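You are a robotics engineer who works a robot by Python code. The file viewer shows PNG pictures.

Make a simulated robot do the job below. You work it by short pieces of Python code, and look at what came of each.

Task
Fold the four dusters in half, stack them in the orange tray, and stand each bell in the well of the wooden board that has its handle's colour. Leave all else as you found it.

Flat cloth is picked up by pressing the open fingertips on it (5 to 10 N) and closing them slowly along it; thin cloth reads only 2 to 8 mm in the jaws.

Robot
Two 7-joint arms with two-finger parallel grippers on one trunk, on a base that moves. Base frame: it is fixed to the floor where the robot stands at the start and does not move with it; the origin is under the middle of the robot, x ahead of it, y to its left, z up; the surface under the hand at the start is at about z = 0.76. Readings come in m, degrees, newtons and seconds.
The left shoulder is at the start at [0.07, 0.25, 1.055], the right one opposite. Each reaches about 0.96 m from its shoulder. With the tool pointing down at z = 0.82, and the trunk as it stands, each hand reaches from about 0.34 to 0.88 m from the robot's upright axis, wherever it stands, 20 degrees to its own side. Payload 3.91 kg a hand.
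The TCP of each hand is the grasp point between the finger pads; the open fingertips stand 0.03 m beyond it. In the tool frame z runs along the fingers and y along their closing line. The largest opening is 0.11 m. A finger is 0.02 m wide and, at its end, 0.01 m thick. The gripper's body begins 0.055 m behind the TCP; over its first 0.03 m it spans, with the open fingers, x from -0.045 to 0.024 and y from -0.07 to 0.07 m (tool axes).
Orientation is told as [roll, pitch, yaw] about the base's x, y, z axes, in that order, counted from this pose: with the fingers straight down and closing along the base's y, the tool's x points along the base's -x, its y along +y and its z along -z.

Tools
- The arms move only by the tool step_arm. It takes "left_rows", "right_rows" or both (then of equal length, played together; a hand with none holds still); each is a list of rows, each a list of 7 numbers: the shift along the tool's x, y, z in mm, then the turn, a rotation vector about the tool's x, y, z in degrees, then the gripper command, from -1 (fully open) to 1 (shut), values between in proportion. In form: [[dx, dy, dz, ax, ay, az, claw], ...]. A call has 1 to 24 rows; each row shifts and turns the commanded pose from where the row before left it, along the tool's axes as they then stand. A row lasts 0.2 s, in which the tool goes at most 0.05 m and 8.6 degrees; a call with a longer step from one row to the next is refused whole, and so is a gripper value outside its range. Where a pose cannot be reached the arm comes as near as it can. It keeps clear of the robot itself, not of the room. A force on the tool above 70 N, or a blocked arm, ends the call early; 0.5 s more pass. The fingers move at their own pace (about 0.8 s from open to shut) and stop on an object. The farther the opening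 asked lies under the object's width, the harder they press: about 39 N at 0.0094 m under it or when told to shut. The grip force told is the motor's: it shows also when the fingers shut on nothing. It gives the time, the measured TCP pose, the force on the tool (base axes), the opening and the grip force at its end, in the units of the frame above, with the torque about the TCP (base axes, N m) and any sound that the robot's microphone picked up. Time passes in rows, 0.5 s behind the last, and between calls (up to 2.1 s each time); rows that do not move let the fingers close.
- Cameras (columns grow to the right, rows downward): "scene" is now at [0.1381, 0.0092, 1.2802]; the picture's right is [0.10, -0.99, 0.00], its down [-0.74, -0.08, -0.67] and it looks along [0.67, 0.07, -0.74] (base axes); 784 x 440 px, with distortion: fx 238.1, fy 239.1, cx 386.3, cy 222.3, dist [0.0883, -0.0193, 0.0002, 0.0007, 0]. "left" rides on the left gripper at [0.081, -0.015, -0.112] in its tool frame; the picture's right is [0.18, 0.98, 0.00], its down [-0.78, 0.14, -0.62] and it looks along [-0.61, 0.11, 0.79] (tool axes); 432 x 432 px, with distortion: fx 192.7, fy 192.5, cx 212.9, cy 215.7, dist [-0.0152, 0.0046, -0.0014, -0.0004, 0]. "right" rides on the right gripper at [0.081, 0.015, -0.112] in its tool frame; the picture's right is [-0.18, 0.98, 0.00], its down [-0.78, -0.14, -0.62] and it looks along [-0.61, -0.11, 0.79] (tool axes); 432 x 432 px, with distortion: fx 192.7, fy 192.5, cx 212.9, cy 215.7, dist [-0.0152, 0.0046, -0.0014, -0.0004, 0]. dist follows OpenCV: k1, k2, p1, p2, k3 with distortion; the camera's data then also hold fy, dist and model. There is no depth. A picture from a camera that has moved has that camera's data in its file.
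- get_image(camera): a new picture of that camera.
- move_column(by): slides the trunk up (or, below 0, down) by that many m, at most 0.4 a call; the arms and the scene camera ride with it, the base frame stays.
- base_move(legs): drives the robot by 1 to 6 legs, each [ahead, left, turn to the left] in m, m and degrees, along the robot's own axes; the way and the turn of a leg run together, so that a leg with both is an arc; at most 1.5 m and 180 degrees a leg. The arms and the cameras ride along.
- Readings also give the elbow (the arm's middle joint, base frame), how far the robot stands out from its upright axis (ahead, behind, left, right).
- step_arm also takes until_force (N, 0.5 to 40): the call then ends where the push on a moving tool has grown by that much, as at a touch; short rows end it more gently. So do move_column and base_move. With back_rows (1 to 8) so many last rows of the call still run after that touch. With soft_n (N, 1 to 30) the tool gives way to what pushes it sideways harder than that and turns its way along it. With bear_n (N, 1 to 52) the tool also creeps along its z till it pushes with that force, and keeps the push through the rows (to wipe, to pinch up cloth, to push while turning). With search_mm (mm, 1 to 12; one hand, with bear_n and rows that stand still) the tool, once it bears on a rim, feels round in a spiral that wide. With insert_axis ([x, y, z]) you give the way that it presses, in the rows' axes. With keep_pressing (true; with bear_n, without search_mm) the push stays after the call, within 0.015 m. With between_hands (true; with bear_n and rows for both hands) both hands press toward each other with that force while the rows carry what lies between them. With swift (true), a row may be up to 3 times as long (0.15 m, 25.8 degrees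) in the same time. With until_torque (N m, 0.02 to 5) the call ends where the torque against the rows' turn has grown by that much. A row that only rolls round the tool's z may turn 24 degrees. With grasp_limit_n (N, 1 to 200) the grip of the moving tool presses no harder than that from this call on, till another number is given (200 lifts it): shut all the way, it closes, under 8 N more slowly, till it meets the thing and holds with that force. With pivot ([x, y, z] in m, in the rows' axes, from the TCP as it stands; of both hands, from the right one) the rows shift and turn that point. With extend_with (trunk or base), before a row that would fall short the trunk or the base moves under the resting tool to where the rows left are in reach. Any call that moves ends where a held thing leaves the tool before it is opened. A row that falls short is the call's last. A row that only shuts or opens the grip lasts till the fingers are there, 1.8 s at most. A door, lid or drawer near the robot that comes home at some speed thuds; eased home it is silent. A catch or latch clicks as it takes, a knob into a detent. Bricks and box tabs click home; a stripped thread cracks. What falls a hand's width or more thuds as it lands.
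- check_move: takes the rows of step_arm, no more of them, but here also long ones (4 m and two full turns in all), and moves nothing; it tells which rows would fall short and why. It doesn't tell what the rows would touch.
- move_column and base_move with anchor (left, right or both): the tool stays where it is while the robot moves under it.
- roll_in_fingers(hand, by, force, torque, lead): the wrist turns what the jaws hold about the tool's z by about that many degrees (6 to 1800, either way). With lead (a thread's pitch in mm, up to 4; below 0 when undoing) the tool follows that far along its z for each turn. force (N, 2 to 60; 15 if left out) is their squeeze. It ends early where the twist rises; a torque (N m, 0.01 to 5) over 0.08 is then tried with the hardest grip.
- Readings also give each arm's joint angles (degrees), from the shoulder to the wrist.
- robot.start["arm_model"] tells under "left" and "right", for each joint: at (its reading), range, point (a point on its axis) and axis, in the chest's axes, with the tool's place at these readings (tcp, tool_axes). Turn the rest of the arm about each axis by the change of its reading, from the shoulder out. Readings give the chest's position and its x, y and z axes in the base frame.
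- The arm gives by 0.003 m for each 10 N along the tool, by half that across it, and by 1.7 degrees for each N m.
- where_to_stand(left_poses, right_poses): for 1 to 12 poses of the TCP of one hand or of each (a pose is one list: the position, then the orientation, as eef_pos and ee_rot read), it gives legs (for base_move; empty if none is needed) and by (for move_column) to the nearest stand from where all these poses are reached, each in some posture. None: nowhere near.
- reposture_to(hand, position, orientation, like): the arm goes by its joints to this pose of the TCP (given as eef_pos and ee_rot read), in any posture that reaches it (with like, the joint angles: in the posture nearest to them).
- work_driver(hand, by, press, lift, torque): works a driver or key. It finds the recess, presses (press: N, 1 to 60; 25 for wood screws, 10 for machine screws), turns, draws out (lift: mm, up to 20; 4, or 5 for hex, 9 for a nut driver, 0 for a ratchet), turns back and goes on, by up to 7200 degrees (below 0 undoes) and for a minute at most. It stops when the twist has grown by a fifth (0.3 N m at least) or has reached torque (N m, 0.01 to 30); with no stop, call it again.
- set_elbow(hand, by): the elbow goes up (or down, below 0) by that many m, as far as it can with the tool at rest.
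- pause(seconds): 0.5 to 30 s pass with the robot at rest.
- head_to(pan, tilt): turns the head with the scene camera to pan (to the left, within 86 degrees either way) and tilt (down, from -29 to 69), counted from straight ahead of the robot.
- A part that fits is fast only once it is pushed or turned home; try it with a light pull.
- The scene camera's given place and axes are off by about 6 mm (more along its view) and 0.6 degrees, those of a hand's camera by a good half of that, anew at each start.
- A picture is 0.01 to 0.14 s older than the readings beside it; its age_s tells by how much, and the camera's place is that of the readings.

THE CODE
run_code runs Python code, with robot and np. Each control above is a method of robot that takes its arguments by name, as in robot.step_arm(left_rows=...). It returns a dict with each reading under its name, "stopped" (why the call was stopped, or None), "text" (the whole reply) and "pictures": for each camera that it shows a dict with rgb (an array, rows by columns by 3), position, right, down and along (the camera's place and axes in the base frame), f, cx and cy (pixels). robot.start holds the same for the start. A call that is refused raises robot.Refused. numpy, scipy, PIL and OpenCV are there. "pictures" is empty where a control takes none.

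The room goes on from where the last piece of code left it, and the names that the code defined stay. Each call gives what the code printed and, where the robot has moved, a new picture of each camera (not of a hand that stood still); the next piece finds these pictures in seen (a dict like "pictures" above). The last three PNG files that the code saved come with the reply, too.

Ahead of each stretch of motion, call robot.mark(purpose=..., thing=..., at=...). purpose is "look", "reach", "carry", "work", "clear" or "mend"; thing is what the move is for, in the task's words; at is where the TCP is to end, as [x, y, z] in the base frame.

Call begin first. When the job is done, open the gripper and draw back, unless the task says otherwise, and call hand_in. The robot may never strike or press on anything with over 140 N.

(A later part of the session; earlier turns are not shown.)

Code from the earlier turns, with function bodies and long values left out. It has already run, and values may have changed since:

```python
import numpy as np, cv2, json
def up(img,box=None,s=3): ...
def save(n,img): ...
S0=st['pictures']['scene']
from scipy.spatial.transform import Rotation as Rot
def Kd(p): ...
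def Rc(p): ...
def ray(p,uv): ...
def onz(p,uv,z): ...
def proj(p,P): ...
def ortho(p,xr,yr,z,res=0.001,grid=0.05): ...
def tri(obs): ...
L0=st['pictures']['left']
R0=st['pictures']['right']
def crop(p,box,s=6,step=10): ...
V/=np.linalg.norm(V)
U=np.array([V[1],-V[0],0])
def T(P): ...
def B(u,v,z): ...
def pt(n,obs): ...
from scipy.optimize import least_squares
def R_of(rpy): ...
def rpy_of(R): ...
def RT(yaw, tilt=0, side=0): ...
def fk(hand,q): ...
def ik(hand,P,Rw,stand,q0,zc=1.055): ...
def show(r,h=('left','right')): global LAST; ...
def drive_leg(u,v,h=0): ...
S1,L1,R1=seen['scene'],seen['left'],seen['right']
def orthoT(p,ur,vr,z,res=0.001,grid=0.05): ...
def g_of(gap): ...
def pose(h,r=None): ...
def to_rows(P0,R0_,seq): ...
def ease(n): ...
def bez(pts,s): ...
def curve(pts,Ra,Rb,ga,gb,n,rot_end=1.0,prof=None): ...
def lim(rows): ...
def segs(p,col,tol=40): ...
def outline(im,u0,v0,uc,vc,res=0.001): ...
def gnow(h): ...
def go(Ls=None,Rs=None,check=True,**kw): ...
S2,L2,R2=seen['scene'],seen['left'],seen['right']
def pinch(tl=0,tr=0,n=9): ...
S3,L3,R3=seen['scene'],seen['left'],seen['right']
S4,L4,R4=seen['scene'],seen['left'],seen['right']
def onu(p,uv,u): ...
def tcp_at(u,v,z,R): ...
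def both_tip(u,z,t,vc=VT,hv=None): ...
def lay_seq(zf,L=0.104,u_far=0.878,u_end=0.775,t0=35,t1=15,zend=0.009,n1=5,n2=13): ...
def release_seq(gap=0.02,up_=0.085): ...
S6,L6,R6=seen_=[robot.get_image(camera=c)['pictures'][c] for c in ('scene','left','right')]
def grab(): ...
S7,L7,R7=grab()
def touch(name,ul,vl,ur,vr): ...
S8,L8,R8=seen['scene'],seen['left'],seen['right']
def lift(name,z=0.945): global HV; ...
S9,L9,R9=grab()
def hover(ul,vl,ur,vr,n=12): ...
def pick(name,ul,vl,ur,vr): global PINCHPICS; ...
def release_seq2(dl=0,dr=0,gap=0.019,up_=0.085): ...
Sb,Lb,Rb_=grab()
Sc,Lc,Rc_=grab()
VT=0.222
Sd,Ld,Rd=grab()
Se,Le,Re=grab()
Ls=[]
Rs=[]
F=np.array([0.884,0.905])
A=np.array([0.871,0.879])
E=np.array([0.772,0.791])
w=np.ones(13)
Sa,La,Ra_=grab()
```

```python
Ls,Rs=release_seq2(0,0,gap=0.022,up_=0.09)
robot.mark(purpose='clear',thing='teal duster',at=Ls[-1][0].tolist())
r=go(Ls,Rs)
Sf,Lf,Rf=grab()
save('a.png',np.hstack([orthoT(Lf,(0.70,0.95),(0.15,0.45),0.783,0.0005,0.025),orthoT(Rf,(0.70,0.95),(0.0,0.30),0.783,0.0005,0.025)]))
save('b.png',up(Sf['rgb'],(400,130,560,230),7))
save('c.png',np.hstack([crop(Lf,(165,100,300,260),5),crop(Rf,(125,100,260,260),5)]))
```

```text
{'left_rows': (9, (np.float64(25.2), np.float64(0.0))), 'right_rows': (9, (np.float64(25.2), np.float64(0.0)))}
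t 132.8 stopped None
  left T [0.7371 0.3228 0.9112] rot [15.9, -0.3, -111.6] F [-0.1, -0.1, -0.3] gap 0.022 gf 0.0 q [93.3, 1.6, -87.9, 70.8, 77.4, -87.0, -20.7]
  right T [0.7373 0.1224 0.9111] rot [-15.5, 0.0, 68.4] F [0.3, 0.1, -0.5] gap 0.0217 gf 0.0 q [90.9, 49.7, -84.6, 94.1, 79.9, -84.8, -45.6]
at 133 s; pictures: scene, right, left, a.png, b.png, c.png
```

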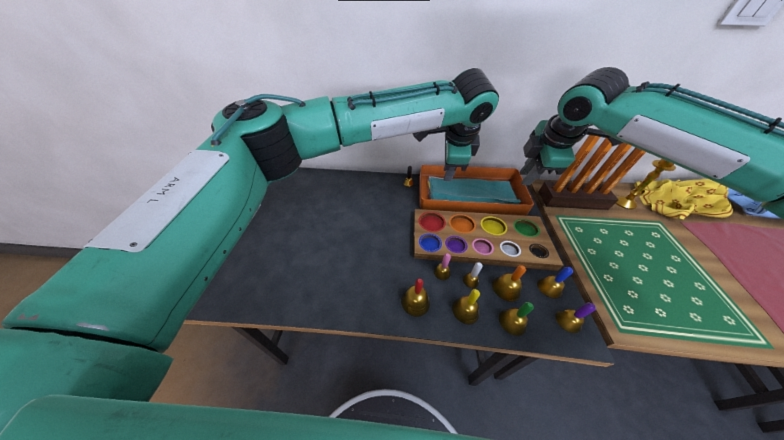

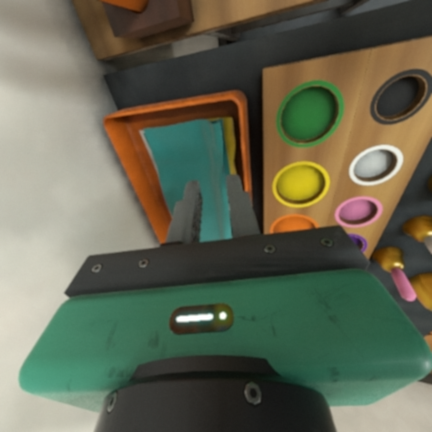

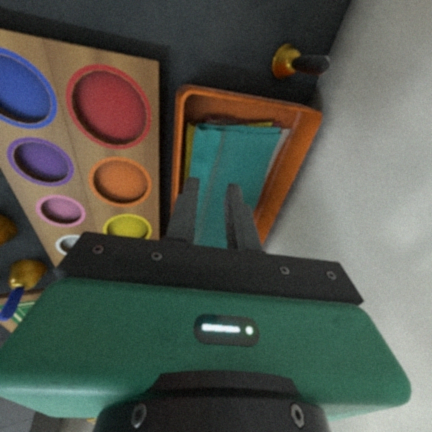

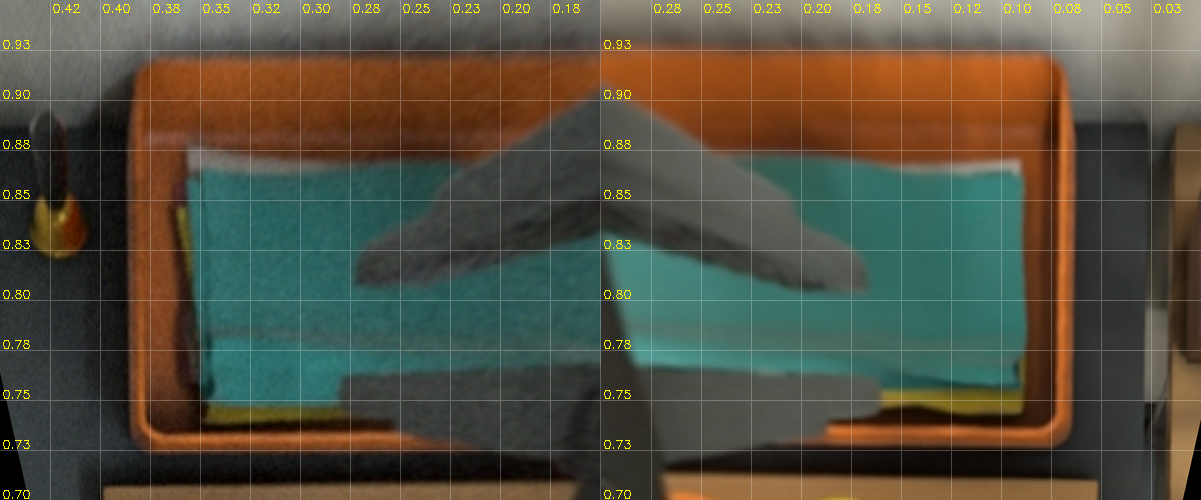

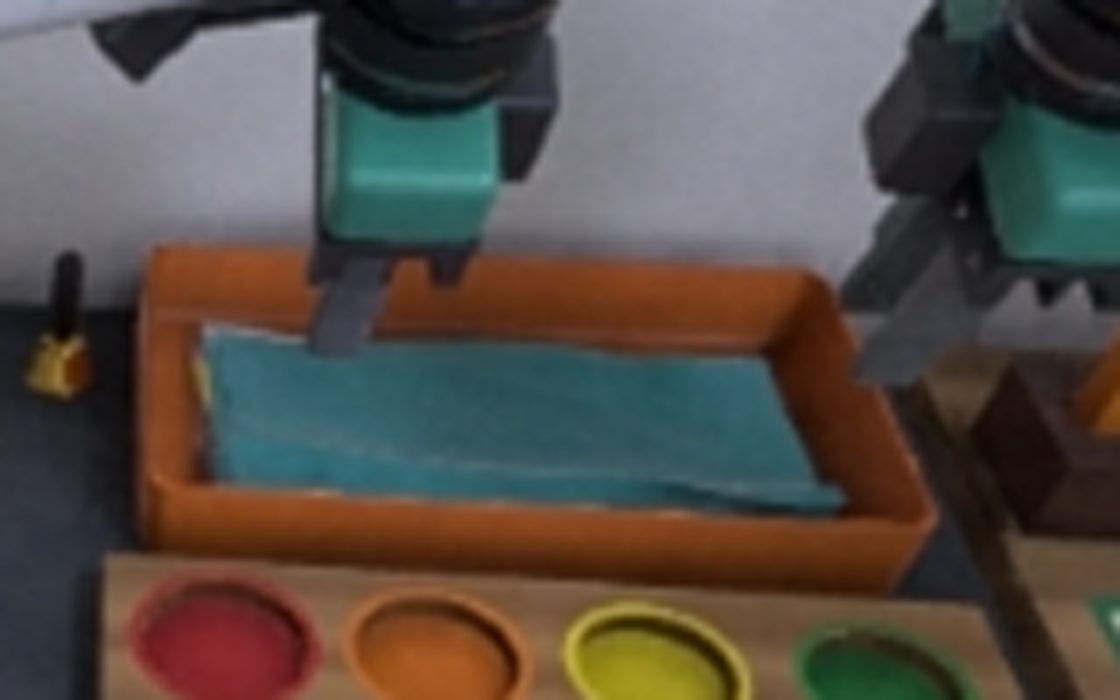

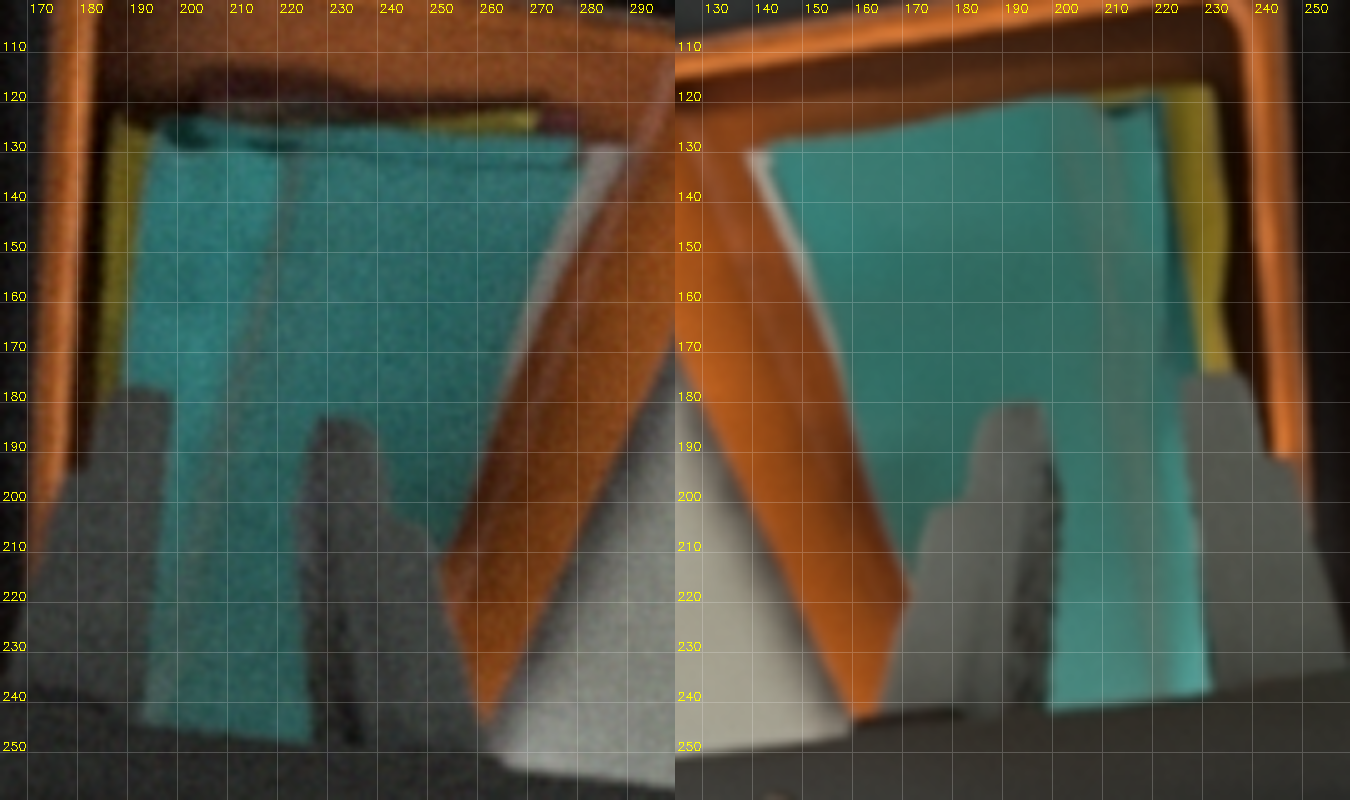

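```python
save('a.png',orthoT(R0,(0.53,0.73),(0.04,0.41),0.78,0.0003,0.025))
save('b.png',orthoT(Sf,(0.35,0.60),(0.03,0.45),0.76,0.0003,0.025))
save('c.png',np.hstack([up(R2['rgb'],(200,0,330,110),5),up(Ra_['rgb'],(290,80,420,190),5)]))
```

```text
at 133 s; pictures: a.png, b.png, c.png
```

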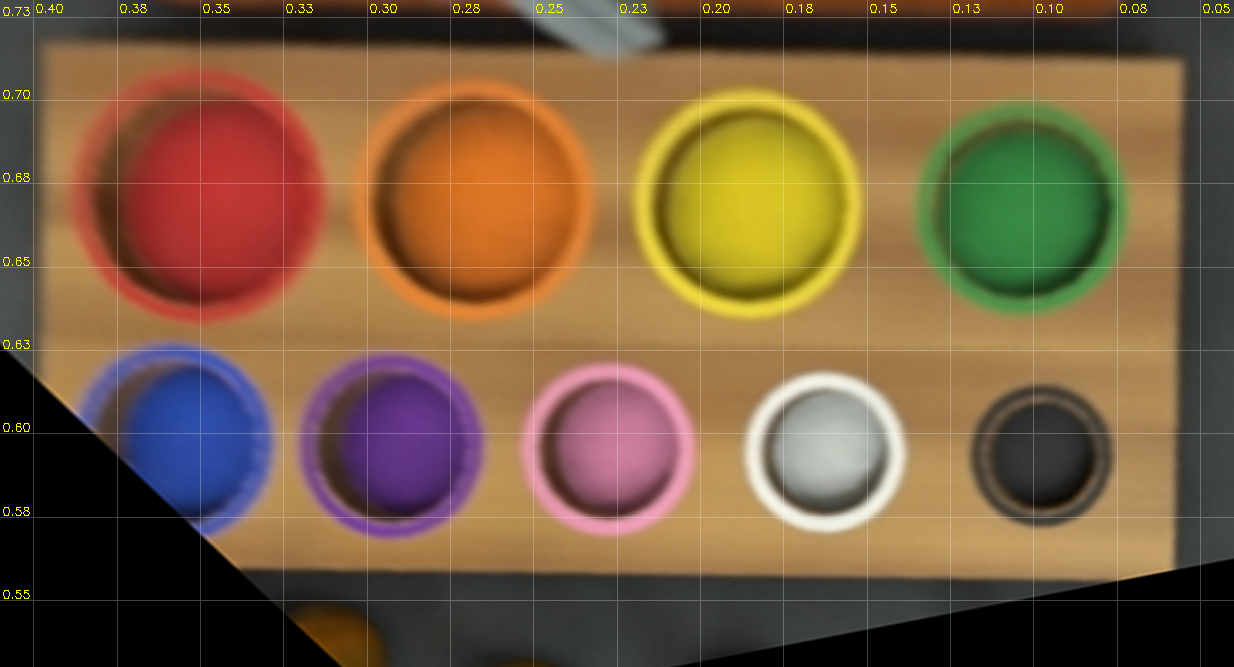

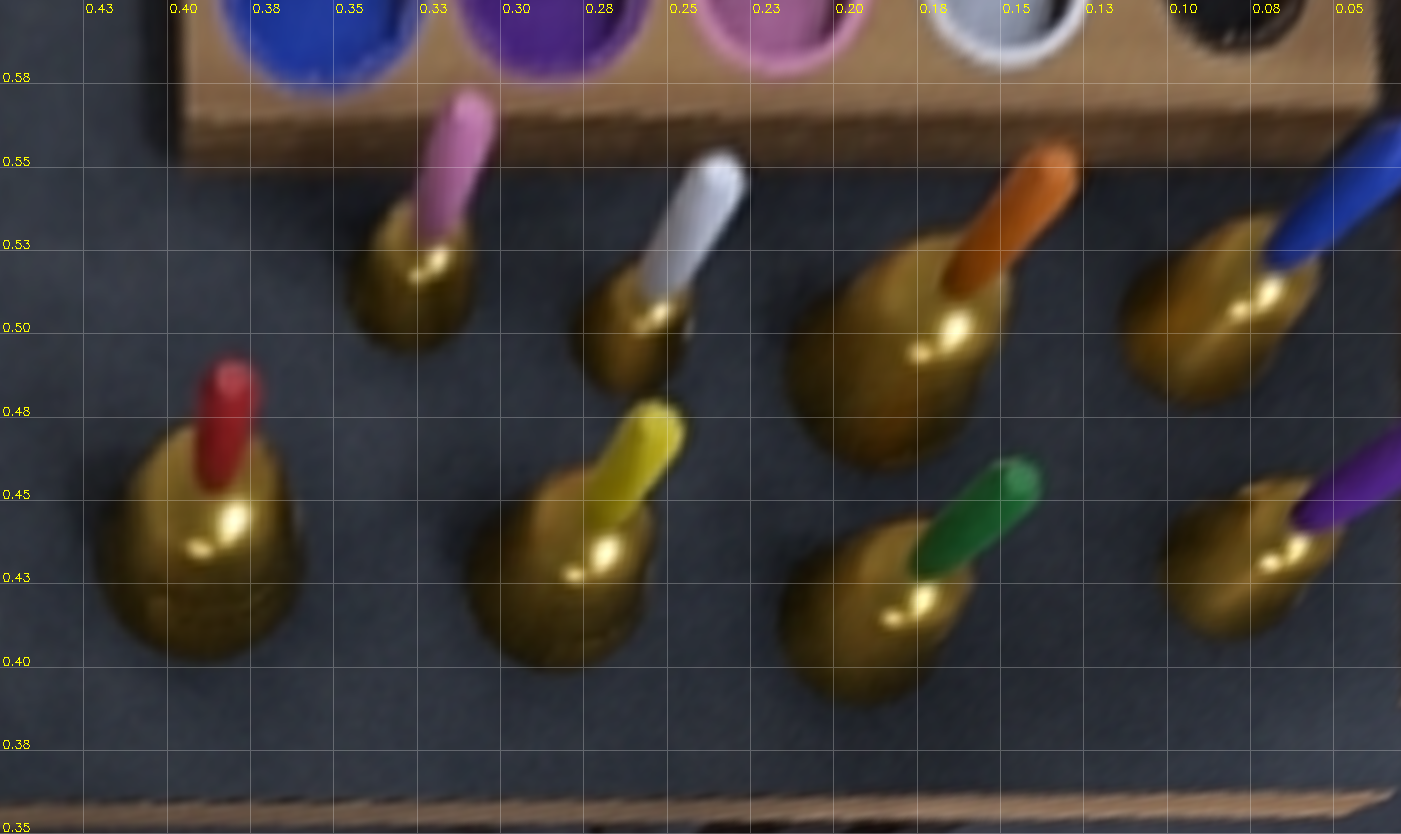

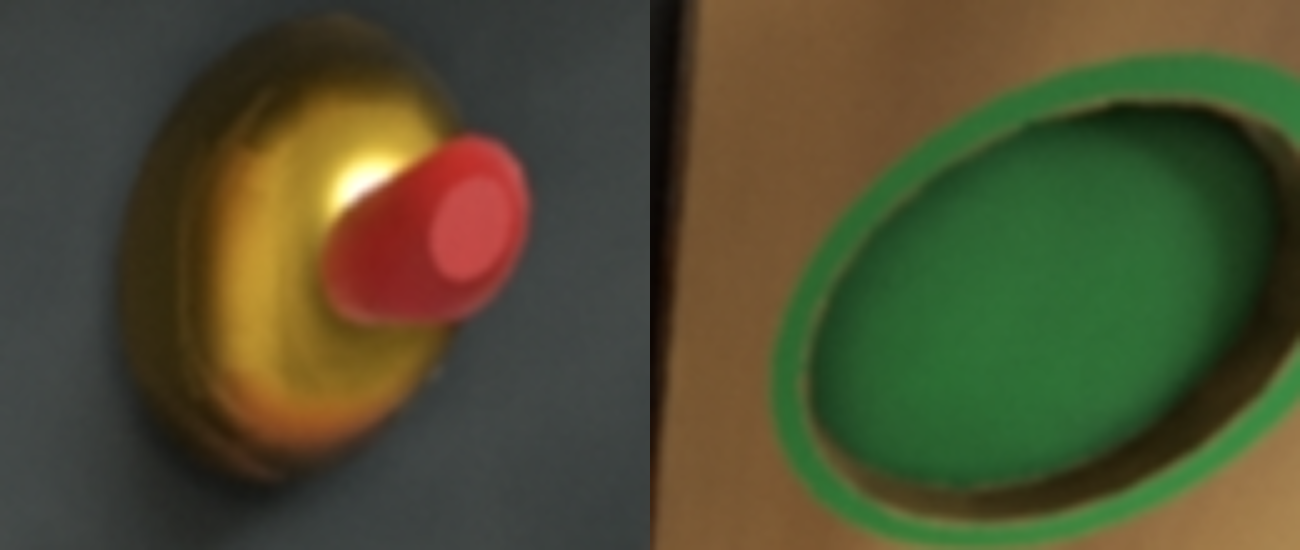

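```python
from scipy.ndimage import map_coordinates
NAMES=['red','orange','yellow','green','blue','purple','pink','white','black']
W=dict(red=[0.671,0.350,0.038],orange=[0.670,0.268,0.036],yellow=[0.669,0.186,0.034],green=[0.667,0.104,0.0318],
       blue=[0.597,0.358,0.0297],purple=[0.596,0.293,0.0276],pink=[0.595,0.2275,0.0255],white=[0.594,0.1625,0.0235],black=[0.593,0.0975,0.0213])
ZB=0.78
def samp(img,uv): return np.stack([map_coordinates(img[...,k],[uv[...,1],uv[...,0]],order=1,mode='nearest') for k in range(3)],-1)
def feat(p):
    if '_f' not in p:
        im=cv2.GaussianBlur(p['rgb'].astype(np.float32),(0,0),0.5)
        p['_f']=im
    return p['_f']
def handmask(p,uv):
    if p['rgb'].shape[1]!=432: return np.ones(uv.shape[:-1],bool)
    return uv[...,1]<228
def ring_pts(p,c,rad,z,win=0.003,n=72):
    im=feat(p); H,Wd=im.shape[:2]; out=[]
    rs=np.arange(rad+win+0.0012,rad-min(win,0.0035)-0.0001,-0.0002)
    for a in np.linspace(0,2*np.pi,n,endpoint=False):
        P=np.array([B(c[0]+r*np.cos(a),c[1]+r*np.sin(a),z) for r in rs]); uv=proj(p,P)
        if uv.min()<2 or uv[:,0].max()>Wd-3 or uv[:,1].max()>H-3 or not handmask(p,uv).all(): continue
        s=samp(im,uv); w=s[:5].mean(0)
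        if not(w[0]>w[1]*1.12 and w[1]>w[2]*1.1 and w[0]<w[1]*1.65 and w[0]>45): continue
        d=np.linalg.norm(s-w,axis=1); m=d.max()
        if m<18: continue
        # first local maximum that is substantial
        i0=np.argmax(d>0.5*m); j=i0
        while j+1<len(d) and d[j+1]>=d[j]: j+=1
        m=d[j]; i=np.argmax(d>0.5*m)
        if i<3: continue
        f=(0.5*m-d[i-1])/(d[i]-d[i-1]); out.append(uv[i-1]+f*(uv[i]-uv[i-1]))
    return np.array(out).reshape(-1,2)
def fit_circle(xy,c0,r0,fixr=False):
    def f(x): return np.linalg.norm(xy-x[:2],axis=1)-(r0 if fixr else x[2])
    s=least_squares(f,np.r_[c0,r0][:2 if fixr else 3],loss='cauchy',f_scale=0.0004,x_scale=0.001)
    return s.x,s.fun
def find_ring(p,name,z=None,c0=None,fixr=True):
    z=z or ZB; c=np.array(W[name][:2] if c0 is None else c0); rad=W[name][2]
    for win in (0.005,0.003,0.002):
        uv=ring_pts(p,c,rad,z,win)
        if len(uv)<18: return None
        xy=T(onz(p,uv,z))[:,:2]; x,res=fit_circle(xy,c,rad,fixr); c=x[:2]
    ok=np.abs(res)<0.001
    return x,uv[ok],float(np.std(res[ok]))
PICS=[('scene',S0),('scene',S1),('scene',Sf),('scene',S6),('right',R0),('right',R1),('right',R2),('right',R4),('right',R6),('right',Rf),('right',Ra_),('right',Rb_),('left',L0),('left',L6),('left',Lf),('left',La),('left',Lb)]
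OBS=[]
for k,(cam,p) in enumerate(PICS):
    ln=''
    for nme in NAMES:
        o=find_ring(p,nme)
        if o is None or len(o[1])<28: continue
        OBS.append((k,nme,o[1])); ln+=' %s(%+.1f,%+.1f,n%d,%.2f)'%(nme[:3],*(1000*(o[0][:2]-W[nme][:2])),len(o[1]),o[2]*1000)
    print(k,cam,ln)
```

```text
0 scene  ora(-3.3,+0.4,n35,0.28) yel(-2.8,+1.6,n54,0.31) pin(-3.0,+1.6,n37,0.32) whi(-2.4,+0.5,n40,0.31) bla(-3.1,-0.9,n70,0.23)
1 scene  ora(-2.2,-0.4,n33,0.36) yel(-1.8,-2.8,n49,0.46) gre(-0.6,-1.4,n36,0.19) pur(-0.9,-2.2,n31,0.10) pin(-2.7,-3.2,n36,0.28) whi(-1.9,-4.3,n43,0.28) bla(-2.0,-4.3,n67,0.23)
2 scene  ora(-2.7,-0.1,n36,0.32) yel(-4.2,-2.2,n61,0.30) gre(-0.4,-1.4,n29,0.19) pur(-0.9,-1.9,n31,0.09) pin(-2.8,-2.8,n36,0.34) whi(-2.8,-3.0,n36,0.32) bla(-1.9,-4.4,n72,0.21)
3 scene  ora(-2.3,-0.5,n39,0.35) yel(-5.0,-1.9,n49,0.29) gre(-0.6,-1.2,n29,0.16) pin(-2.9,-3.1,n40,0.28) whi(-3.1,-2.5,n36,0.30) bla(-2.4,-4.5,n66,0.20)
4 right  red(+0.7,+0.7,n72,0.19) ora(-0.2,-0.5,n62,0.25) yel(-0.1,-0.3,n72,0.10) gre(+0.6,-0.4,n72,0.08) blu(+0.5,-0.2,n45,0.26) pur(+0.3,-0.3,n72,0.09) pin(+0.1,-0.3,n70,0.29) whi(+0.4,-0.2,n72,0.19) bla(+0.4,+0.1,n72,0.07)
5 right  red(-2.4,-2.0,n72,0.14) ora(-2.8,-2.1,n72,0.10) yel(-3.1,-2.1,n72,0.13) gre(-2.4,-2.1,n72,0.13) pin(-2.1,-1.4,n34,0.14) whi(-2.0,-1.3,n44,0.21) bla(-2.3,-1.0,n58,0.11)
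6 right  blu(-5.8,-1.5,n49,0.17)
7 right  red(-5.1,-1.0,n61,0.28) blu(-5.7,-0.6,n66,0.19)
8 right  yel(-2.2,-3.8,n72,0.08) gre(-1.3,-3.8,n72,0.08) pin(-1.4,-4.5,n44,0.23) whi(-1.4,-3.6,n72,0.07) bla(-1.3,-3.5,n38,0.06)
9 right  ora(-2.0,-4.4,n31,0.08) yel(-2.2,-3.6,n72,0.10) gre(-1.4,-3.6,n72,0.07) pin(-1.5,-4.2,n50,0.23) whi(-1.5,-3.5,n72,0.08) bla(-1.4,-3.3,n56,0.06)
10 right  gre(-2.6,-4.2,n57,0.21)
11 right  yel(-2.3,-3.5,n72,0.08) gre(-1.5,-3.6,n72,0.08) pin(-1.6,-4.3,n50,0.28) whi(-1.8,-3.1,n72,0.16) bla(-1.6,-3.3,n52,0.06)
12 left  red(-1.7,+0.6,n39,0.27) ora(+0.6,-0.7,n62,0.39) blu(-1.5,-1.1,n42,0.23) pur(-0.7,-2.2,n46,0.26) pin(-2.6,-0.7,n32,0.29)
13 left  red(-9.0,-0.4,n72,0.18) ora(-3.3,+0.2,n39,0.45)
14 left  red(-8.9,-0.2,n72,0.23) ora(-2.9,-1.3,n42,0.48) yel(-5.6,-1.6,n33,0.19)
15 left  red(-9.4,-1.0,n47,0.30)
16 left  red(-9.3,-0.1,n72,0.17) ora(-2.9,-0.6,n42,0.46) yel(-5.5,-1.6,n30,0.17)
at 133 s; pictures: none, as the robot has not moved
```

```python
def corr(p,m,a=None):
    R=Rc(p); q=dict(p); pos=np.array(p['position'],float)+R@m[3:6]; R2_=R@Rot.from_rotvec(m[:3]).as_matrix()
    if a is not None:
        pos=pos+a[3:6]; R2_=Rot.from_rotvec(a[:3]).as_matrix()@R2_
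    q['position']=pos; q['right'],q['down'],q['along']=R2_.T
    return q
CAMS=['scene','left','right']
def unpack(x):
    m={c:x[6*i:6*i+6] for i,c in enumerate(CAMS)}; o=18
    zb=x[o]; o+=1; w=x[o:o+27].reshape(9,3); o+=27; a=x[o:].reshape(-1,6)
    return m,zb,w,a
RAYS=[(k,NAMES.index(n),ray(PICS[k][1],uv[::2])@Rc(PICS[k][1])) for k,n,uv in OBS]
def resid(x):
    m,zb,w,a=unpack(x); out=[]; cache={}
    for k,i,v in RAYS:
        if k not in cache:
            q=corr(PICS[k][1],m[PICS[k][0]],a[k]); cache[k]=(np.array([q['right'],q['down'],q['along']]),q['position'])
        Rm,o=cache[k]; d=v@Rm; P=o+d*((zb-o[2])/d[:,2])[:,None]
        e=np.hypot(P@U-w[i,0],P@V-w[i,1])-w[i,2]
        e=e/(0.0008 if PICS[k][0]=='scene' else 0.0004)
        out.append(np.sign(e)*np.sqrt(np.log1p(e*e)))
    for c in CAMS:
        s=1 if c=='scene' else 0.55
        out+= [m[c][:3]/np.radians(0.45*s),m[c][3:]/(0.004*s)]
    for k,(c,p) in enumerate(PICS):
        out+=[a[k,:3]/np.radians(0.06 if c=='scene' else 0.2),a[k,3:]/(0.0006 if c=='scene' else 0.002)]
    return np.concatenate(out)
x0=np.r_[np.zeros(18),0.78,np.array([W[n] for n in NAMES]).ravel(),np.zeros(6*len(PICS))]
sol=least_squares(resid,x0,x_scale=0.001,max_nfev=40)
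M,zb,w,a=unpack(sol.x)
print('zb',zb); 
for c in CAMS: print(c,np.degrees(M[c][:3]),M[c][3:]*1000)
for n,x in zip(NAMES,w): print(n,x)
for k,(c,p) in enumerate(PICS): print(k,c,np.round(np.degrees(a[k,:3]),2),np.round(T(a[k,3:])*1000,1))
```

```text
zb 0.7813297689811173
scene [ 0.2573  0.5706 -0.1257] [-3.5086  4.2953  8.3313]
left [-0.1075 -0.4048  0.5385] [2.2288 0.7366 1.9125]
right [ 0.2793  0.4372 -0.3371] [-0.3913  2.2873 -1.5754]
red [0.6651 0.3489 0.038 ]
orange [0.6647 0.2661 0.0363]
yellow [0.664  0.184  0.0342]
green [0.6636 0.1017 0.0319]
blue [0.5907 0.356  0.03  ]
purple [0.5904 0.2906 0.028 ]
pink [0.5898 0.2252 0.0261]
white [0.5894 0.1601 0.024 ]
black [0.5891 0.0949 0.0215]
0 scene [-0.05  0.    0.04] [ 0.2 -0.2  0.3]
1 scene [-0.    0.02  0.02] [-0.2  0.2 -0.2]
2 scene [ 0.02 -0.03 -0.03] [-0.   0.  -0.2]
3 scene [ 0.03 -0.02 -0.03] [ 0.1  0.1 -0.1]
4 right [-0.21  0.15  0.01] [-2.9 -1.5  0.1]
5 right [0.16 0.4  0.04] [ 0.1 -0.2  0.4]
6 right [-0.04  0.07 -0.02] [-1.  -0.7 -0.1]
7 right [-0.07  0.28  0.14] [ 0. -1.  0.]
8 right [0.15 0.   0.13] [-0.1  1.5  0.4]
9 right [ 0.2  -0.1   0.09] [-0.4  1.2  0.3]
10 right [ 0.04 -0.06 -0.02] [0.8 1.3 1.1]
11 right [ 0.16 -0.02  0.14] [0.  1.5 0.1]
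12 left [-0.15  0.24  0.06] [-0.9 -1.3 -0.1]
13 left [-0.12  0.   -0.23] [ 0.7 -0.3 -0.1]
14 left [-0.01 -0.03 -0.09] [ 0.5 -0.8  0.2]
15 left [-0.03 -0.02  0.01] [ 1.1 -0.5 -0.1]
16 left [-0.06 -0.05 -0.26] [ 0.8 -0.8 -0. ]
at 133 s; pictures: none, as the robot has not moved
```

```python
ZB=float(zb); ZT=0.760
for n,x in zip(NAMES,w): W[n]=list(x)
def C(cam,p): 
    q=corr(p,M[cam]); q.pop('_f',None); return q
BR={n:0.031-0.002*i for i,n in enumerate(NAMES)}
BP=dict(red=[0.432,0.39],orange=[0.487,0.185],yellow=[0.425,0.283],green=[0.414,0.192],blue=[0.501,0.092],purple=[0.428,0.082],pink=[0.512,0.327],white=[0.498,0.262],black=[0.848,0.418])
def rim_pts(p,c,rad,z,win=0.004,half=75,n=40):
    im=feat(p); H,Wd=im.shape[:2]; out=[]
    cam=T(p['position']); a0=np.arctan2(cam[1]-c[1],cam[0]-c[0])
    rs=np.arange(rad+win+0.001,rad-win-0.001,-0.0002)
    for a in a0+np.radians(np.linspace(-half,half,n)):
        P=np.array([B(c[0]+r*np.cos(a),c[1]+r*np.sin(a),z) for r in rs]); uv=proj(p,P)
        if uv.min()<2 or uv[:,0].max()>Wd-3 or uv[:,1].max()>H-3 or not handmask(p,uv).all(): continue
        s=samp(im,uv); f=(s[:,0]-s[:,2])/(s.sum(1)+25)
        lo=f[:4].mean(); hi=f[-8:].max()
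        if hi-lo<0.08 or lo>0.08: continue
        i=np.argmax(f>(lo+hi)/2)
        if i<1: continue
        t=((lo+hi)/2-f[i-1])/(f[i]-f[i-1]); out.append(uv[i-1]+t*(uv[i]-uv[i-1]))
    return np.array(out).reshape(-1,2)
def find_bell(p,name,z=None,c0=None,fixr=True):
    z=z or ZT; c=np.array(BP[name] if c0 is None else c0); rad=BR[name]
    for win in (0.008,0.004,0.003):
        uv=rim_pts(p,c,rad,z,win)
        if len(uv)<15: return None
        xy=T(onz(p,uv,z))[:,:2]; x,res=fit_circle(xy,c,rad,fixr); c=x[:2]
    ok=np.abs(res)<0.001
    return x,uv[ok],float(np.std(res[ok]))
for n in NAMES:
    for nm,cam,p in [('S0','scene',S0),('S1','scene',S1),('Sf','scene',Sf),('Sc','scene',Sc),('L0','left',L0),('R2','right',R2),('R4','right',R4),('R7','right',R7),('R8','right',R8),('Lf','left',Lf),('La','left',La),('L9','left',L9)]:
        q=C(cam,p); o=find_bell(q,n)
        if o is None or len(o[1])<20: continue
        o2=find_bell(q,n,c0=o[0],fixr=False)
        print(n,nm,o[0],len(o[1]),round(o[2]*1000,2),None if o2 is None else o2[0])
```

```text
red S0 [0.4329 0.3884] 39 0.3 [0.4313 0.3863 0.03  ]
red S1 [0.4362 0.3879] 40 0.34 [0.4344 0.3886 0.03  ]
red Sf [0.436  0.3881] 40 0.34 [0.4343 0.3886 0.0301]
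red Sc [0.4379 0.3892] 40 0.19 [0.4375 0.3897 0.0307]
red L0 [0.4386 0.3951] 40 0.27 [0.4383 0.3955 0.0307]
red R2 [0.4407 0.3934] 40 0.11 [0.4404 0.3935 0.0313]
red R4 [0.4402 0.3939] 40 0.14 [0.4401 0.3939 0.0311]
orange S0 [0.4882 0.1852] 34 0.38 [0.4842 0.1832 0.0272]
orange S1 [0.4894 0.1855] 40 0.32 [0.4889 0.1859 0.0289]
orange Sf [0.4899 0.1847] 40 0.25 [0.4893 0.1853 0.0287]
yellow S0 [0.4256 0.2826] 37 0.3 [0.4232 0.2805 0.0257]
yellow S1 [0.4273 0.282 ] 40 0.15 [0.4272 0.2821 0.027 ]
yellow Sf [0.428  0.2821] 40 0.17 [0.4276 0.2825 0.0267]
yellow Sc [0.4299 0.2832] 40 0.11 [0.4297 0.2835 0.0268]
yellow L0 [0.4298 0.2889] 26 0.2 [0.4299 0.2895 0.0265]
green S0 [0.4142 0.1915] 39 0.34 [0.4118 0.1902 0.0238]
green S1 [0.4154 0.1919] 40 0.23 [0.4141 0.1933 0.0241]
green Sf [0.4154 0.1915] 40 0.25 [0.4141 0.1929 0.024 ]
blue S0 [0.503  0.0905] 31 0.41 [0.5008 0.0901 0.0225]
blue S1 [0.5031 0.0908] 40 0.2 [0.5027 0.0913 0.0227]
blue Sf [0.5022 0.0911] 40 0.23 [0.501  0.0927 0.0221]
purple S0 [0.4303 0.0814] 40 0.33 [0.4284 0.081  0.0201]
purple S1 [0.4314 0.0814] 40 0.17 [0.4311 0.0817 0.0208]
purple Sf [0.4304 0.0821] 40 0.22 [0.4295 0.0835 0.0201]
pink S0 [0.5116 0.3249] 24 0.26 [0.5103 0.3238 0.0183]
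pink S1 [0.5149 0.3248] 40 0.34 [0.5133 0.3259 0.0182]
pink Sf [0.5151 0.3251] 40 0.33 [0.5134 0.3262 0.0182]
pink Sc [0.5165 0.326 ] 29 0.29 [0.5174 0.323  0.0206]
pink L0 [0.5173 0.3314] 40 0.22 [0.5173 0.3314 0.019 ]
pink R4 [0.5188 0.3309] 32 0.27 [0.519  0.3291 0.0204]
white S0 [0.4985 0.2596] 40 0.35 [0.4971 0.2592 0.0164]
white S1 [0.4998 0.2606] 27 0.29 [0.5    0.2605 0.0167]
white Sf [0.4998 0.2601] 26 0.26 [0.4991 0.2614 0.016 ]
white Sc [0.5023 0.2616] 30 0.32 [0.5012 0.2645 0.0151]
white L0 [0.5019 0.2668] 40 0.27 [0.5012 0.268  0.0161]
black S1 [0.8415 0.4174] 39 0.2 [0.8414 0.4172 0.0151]
black Sf [0.8413 0.4184] 40 0.26 [0.8423 0.4184 0.0156]
black Sc [0.8456 0.418 ] 40 0.34 [0.8446 0.4185 0.0146]
black R7 [0.8514 0.4155] 40 0.36 [0.8532 0.4157 0.0163]
black R8 [0.8509 0.4155] 40 0.37 [0.8528 0.4159 0.0165]
black Lf [0.8503 0.4195] 40 0.26 [0.8519 0.4198 0.016 ]
black La [0.851  0.4194] 40 0.33 [0.8524 0.4196 0.0161]
black L9 [0.8513 0.4206] 32 0.28 [0.8532 0.4207 0.0164]
at 133 s; pictures: none, as the robot has not moved
```

```python
PICS2=PICS+[('scene',Sc),('right',R7),('right',R8),('left',L9),('right',R3)]
OBSB=[]
for k,(cam,p) in enumerate(PICS2):
    q=C(cam,p)
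    for n in NAMES:
        o=find_bell(q,n)
        if o is None or len(o[1])<24 or np.linalg.norm(o[0]-BP[n])>0.012: continue
        OBSB.append((k,NAMES.index(n),ray(p,o[1][::2])@Rc(p)))
OBSW=[]
for k,(cam,p) in enumerate(PICS2):
    q=C(cam,p)
    for n in NAMES:
        o=find_ring(q,n)
        if o is None or len(o[1])<30 or np.linalg.norm(o[0]-W[n][:2])>0.004: continue
        OBSW.append((k,NAMES.index(n),ray(p,o[1][::2])@Rc(p)))
print(len(OBSB),len(OBSW))
def unpack2(x):
    m={c:x[6*i:6*i+6] for i,c in enumerate(CAMS)}; o=18
    zb,zt,db=x[o:o+3]; o+=3; w=x[o:o+27].reshape(9,3); o+=27; b=x[o:o+18].reshape(9,2); o+=18; a=x[o:].reshape(-1,6)
    return m,zb,zt,db,w,b,a
def resid2(x):
    m,zb,zt,db,w,b,a=unpack2(x); out=[]; cache={}
    for obs,isw in ((OBSW,1),(OBSB,0)):
      for k,i,v in obs:
        if k not in cache:
            q=corr(PICS2[k][1],m[PICS2[k][0]],a[k]); cache[k]=(np.array([q['right'],q['down'],q['along']]),q['position'])
        Rm,o=cache[k]; d=v@Rm; P=o+d*(((zb if isw else zt)-o[2])/d[:,2])[:,None]
        c=w[i] if isw else (b[i,0],b[i,1],BR[NAMES[i]]+db)
        e=np.hypot(P@U-c[0],P@V-c[1])-c[2]
        e=e/(0.0009 if PICS2[k][0]=='scene' else 0.0005)
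        out.append(np.sign(e)*np.sqrt(np.log1p(e*e)))
    for c in CAMS:
        s=1 if c=='scene' else 0.55
        out+= [m[c][:3]/np.radians(0.45*s),m[c][3:]/(0.004*s)]
    for k,(c,p) in enumerate(PICS2):
        out+=[a[k,:3]/np.radians(0.06 if c=='scene' else 0.2),a[k,3:]/(0.0006 if c=='scene' else 0.002)]
    out.append([(zt-0.7605)/0.001])
    return np.concatenate(out)
x0=np.r_[np.concatenate([M[c] for c in CAMS]),ZB,0.76,0,np.array([W[n] for n in NAMES]).ravel(),np.array([BP[n] for n in NAMES]).ravel(),np.zeros(6*len(PICS2))]
sol=least_squares(resid2,x0,x_scale=0.001,max_nfev=40)
M2,zb,zt,db,w,b,a=unpack2(sol.x)
print('zb',zb,'zt',zt,'db',db)
for c in CAMS: print(c,np.degrees(M2[c][:3]),M2[c][3:]*1000)
for n,x,y in zip(NAMES,w,b): print(n,x,y)
for k,(c,p) in enumerate(PICS2): print(k,c,np.round(np.degrees(a[k,:3]),2),np.round(T(a[k,3:])*1000,1))
```

```text
56 80
zb 0.7835971573331765 zt 0.7599722313209887 db 2.4545542903458158e-05
scene [0.4522 0.7684 0.3442] [-6.0551  2.8336  6.7827]
left [-0.2649 -0.5029  0.2737] [1.0848 0.7264 2.3654]
right [ 0.3719  0.5748 -0.4353] [ 0.2454  3.1412 -2.7646]
red [0.6638 0.3483 0.0377] [0.4382 0.3904]
orange [0.6635 0.2661 0.0363] [0.4905 0.1858]
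yellow [0.663  0.1841 0.0343] [0.4292 0.284 ]
green [0.6627 0.1016 0.032 ] [0.4158 0.1933]
blue [0.5896 0.3553 0.0299] [0.5025 0.0913]
purple [0.5896 0.2902 0.0279] [0.4304 0.0829]
pink [0.5888 0.2252 0.0262] [0.5172 0.3268]
white [0.5883 0.1602 0.0242] [0.5018 0.2617]
black [0.5879 0.0949 0.0216] [0.8488 0.4171]
0 scene [-0.01  0.04 -0.03] [ 0.1 -0.3 -0.7]
1 scene [ 0.02 -0.02 -0.  ] [-0.2 -0.   0.4]
2 scene [-0.   -0.03 -0.02] [-0.1  0.1  0.1]
3 scene [-0.02 -0.01 -0.02] [-0.1  0.3 -0.1]
4 right [-0.11  0.07  0.16] [-1.3 -1.1 -1.5]
5 right [-0.14  0.24 -0.07] [-2.  -0.1  0.6]
6 right [-0.1   0.1   0.23] [-1.3 -1.9  0.5]
7 right [-0.15  0.34  0.21] [ 0.4 -1.6 -0.2]
8 right [0.13 0.02 0.01] [0.3 1.9 2. ]
9 right [ 0.07 -0.11 -0.02] [-0.2  2.   2.1]
10 right [ 0.08 -0.05 -0.03] [1.2 1.5 2.3]
11 right [0.13 0.01 0.  ] [0.4 1.9 1.8]
12 left [0.16 0.53 0.03] [ 0.1 -2.6  1.5]
13 left [-0.09  0.1  -0.13] [ 1.2 -0.  -0.3]
14 left [-0.14  0.07 -0.16] [ 1.3  0.1 -0.5]
15 left [-0.09  0.18 -0.1 ] [ 0.9 -0.6 -0.3]
16 left [-0.07  0.07 -0.17] [ 1.4 -0.3 -0.3]
17 scene [-0.01  0.02  0.06] [0.3 0.  0.1]
18 right [0.07 0.05 0.02] [-1.4  1.3 -1.5]
19 right [0.04 0.03 0.03] [-0.8  1.4 -2. ]
20 left [-0.06  0.05 -0.02] [-0.4 -1.5 -0.5]
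21 right [-0.04  0.06  0.02] [-1.5 -2.2 -0.1]
at 133 s; pictures: none, as the robot has not moved
```

```python
M=M2; ZB=float(zb)
for n,x,y in zip(NAMES,w,b): W[n]=list(x); BP[n]=list(y)
for i,n in enumerate(NAMES): W[n][2]=BR[n]+0.007
BH={n:0.045+1.6*BR[n] for n in NAMES}
GO=g_of(0.036)
def grasp_tcp(n,R,c=None):
    c=BP[n] if c is None else c
    return B(c[0],c[1],ZT+BH[n]-0.015)-0.017*R[:,2]
Pl,Rl=pose('left');Pr,Rr=pose('right')
Rg=RT(0,15); G=grasp_tcp('black',Rg); Hh=G-0.05*Rg[:,2]
print(T(G),T(Hh))
tl=B(0.62,0.74,0.98)
Ls=curve([Pl,Pl+B(-0.02,0.15,0.06),tl],Rl,RT(-90),g_of(0.022),-1,13)
Rs=curve([Pr,Pr+B(0,0.08,0.04),Hh+B(-0.03,-0.04,0.07),Hh],Rr,Rg,g_of(0.022),g_of(0.032),13)
c=go(Ls,Rs,check='only')
```

```text
[0.8444 0.4171 0.8304] [0.8314 0.4171 0.8787]
{'left_rows': (13, (np.float64(37.6), np.float64(1.4))), 'right_rows': (13, (np.float64(28.2), np.float64(7.7)))}
every row is in reach
at 133 s; pictures: scene
```

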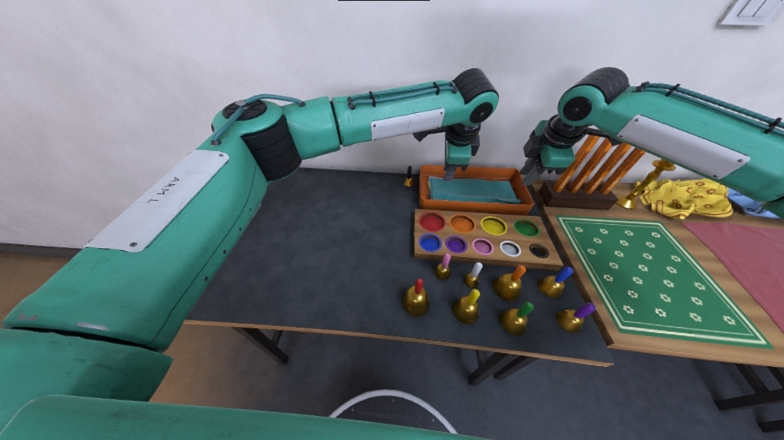

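```python
robot.mark(purpose='reach',thing='black bell',at=G.tolist())
r=go(Ls,Rs)
def rpic(): return C('right',robot.get_image(camera='right')['pictures']['right'])
def circ(im,p,c,rad,z,box,s,col,step=6):
    a=np.radians(np.arange(0,360,step)); uv=proj(p,np.array([B(c[0]+rad*np.cos(t),c[1]+rad*np.sin(t),z) for t in a]))
    for x,y in uv:
        if x>-1e3: cv2.circle(im,(int(round((x-box[0]+0.5)*s)),int(round((y-box[1]+0.5)*s))),1,col,-1)
def view(p,items,box=(140,60,300,250),s=5):
    im=up(p['rgb'],box,s).copy()
    for c,rad,z,col in items: circ(im,p,c,rad,z,box,s,col)
    return im
p=rpic(); o=find_bell(p,'black'); print(o[0],len(o[1]),o[2], find_bell(p,'black',c0=o[0],fixr=False)[0])
P,R=pose('right')
save('a.png',view(p,[(o[0],BR['black'],ZT,(0,255,0)),(o[0],0.0045,ZT+BH['black'],(255,0,0))]))
print('cam in tool',R.T@(p['position']-P))
```

```text
{'left_rows': (13, (np.float64(37.6), np.float64(1.4))), 'right_rows': (13, (np.float64(28.2), np.float64(7.7)))}
t 136.5 stopped None
  left T [0.6206 0.7395 0.98  ] rot [0.2, 0.2, -111.7] F [0.0, -0.2, 0.1] gap 0.1098 gf 0.2 q [96.7, 56.8, -80.3, 104.8, 97.0, -103.7, -41.0]
  right T [0.8312 0.4176 0.8785] rot [-0.1, -15.1, -21.4] F [0.3, -0.1, -0.3] gap 0.0308 gf 0.1 q [87.5, 7.3, -82.7, 59.0, 72.3, -85.1, 51.1]
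[0.8515 0.4181] 38 0.0002440122170117543 [0.8521 0.4179 0.0153]
cam in tool [ 0.0807  0.0154 -0.1158]
at 136 s; pictures: scene, right, left, a.png
```

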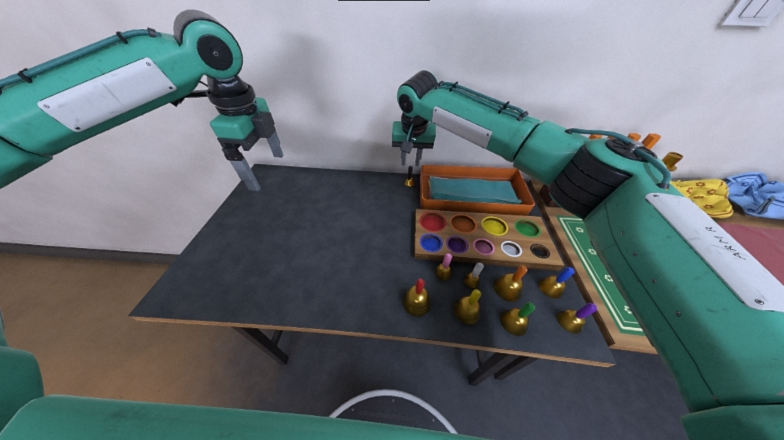

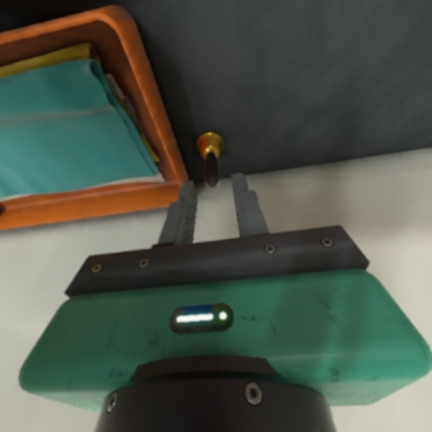

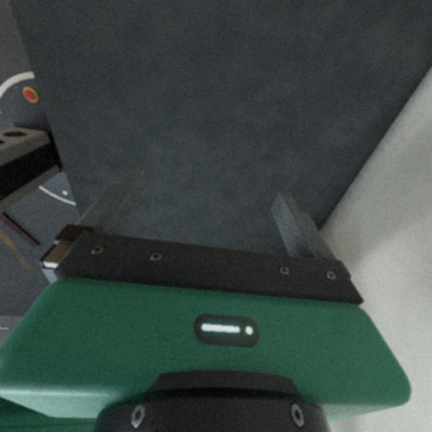

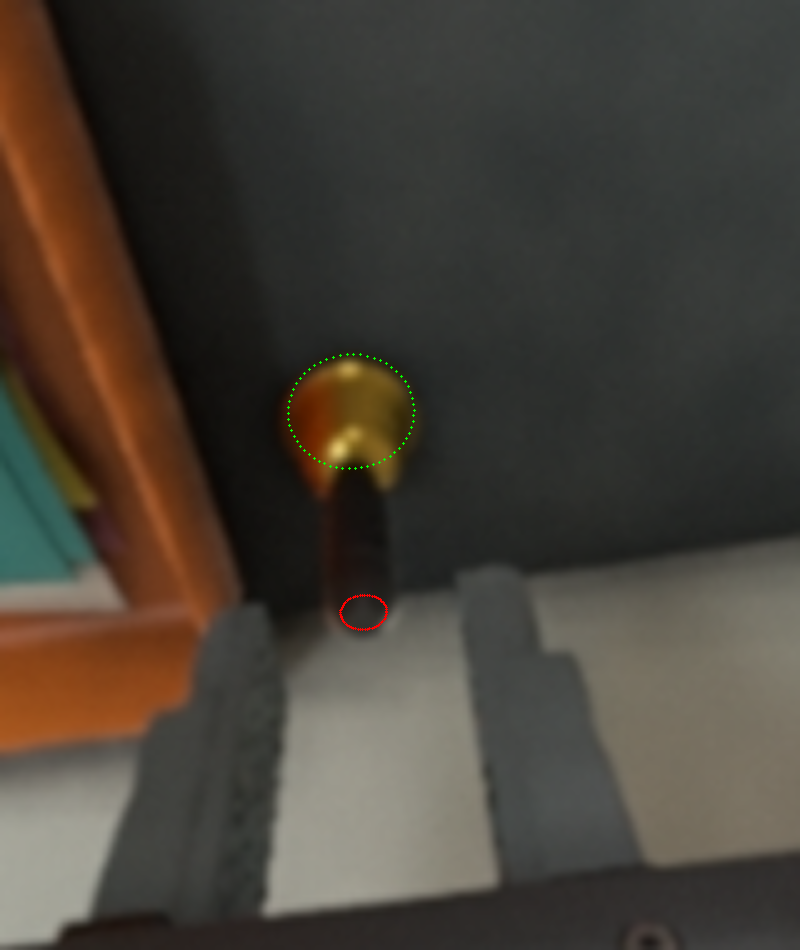

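```python
def intool(p,uv,zt_,P,R):
    v=ray(p,uv)@R; o_=R.T@(p['position']-P); t=(zt_-o_[2])/v[:,2]; return o_+v*t[:,None]
print(intool(p,[(193,181.5),(231.5,175)],0.029,P,R))
BP['black']=list(o[0])
G=grasp_tcp('black',Rg)
g=g_of(0.031)
robot.mark(purpose='reach',thing='black bell',at=G.tolist())
Rs=curve([P,G+[0,0,0.012],G],R,Rg,g,g,4)+[(G,Rg,g),(G,Rg,1)]
r=go(None,Rs,grasp_limit_n=20)
p=rpic(); o=find_bell(p,'black'); P,R=pose('right')
print(o[0],len(o[1]),o[2], find_bell(p,'black',c0=o[0],fixr=False)[0])
HOLD=R.T@(B(*o[0],ZT)-P); print('rim in tool',HOLD)
save('a.png',view(p,[(o[0],BR['black'],ZT,(0,255,0)),(o[0],0.0045,ZT+BH['black'],(255,0,0))]))
```

```text
[[ 0.0089 -0.013   0.029 ]
 [ 0.0094  0.0193  0.029 ]]
{'right_rows': (6, (np.float64(16.7), np.float64(0.1)))}
t 139.1 stopped None
  right T [0.8475 0.4186 0.8299] rot [-0.2, -15.1, -21.3] F [-0.1, -0.2, -0.5] gap 0.0137 gf 18.8 q [83.9, 4.9, -83.3, 53.0, 70.0, -81.1, 48.1]
[0.8508 0.422 ] 40 0.0003756532070237125 [0.8525 0.422  0.0163]
rim in tool [0.0151 0.0036 0.0683]
at 139 s; pictures: scene, right, a.png
```

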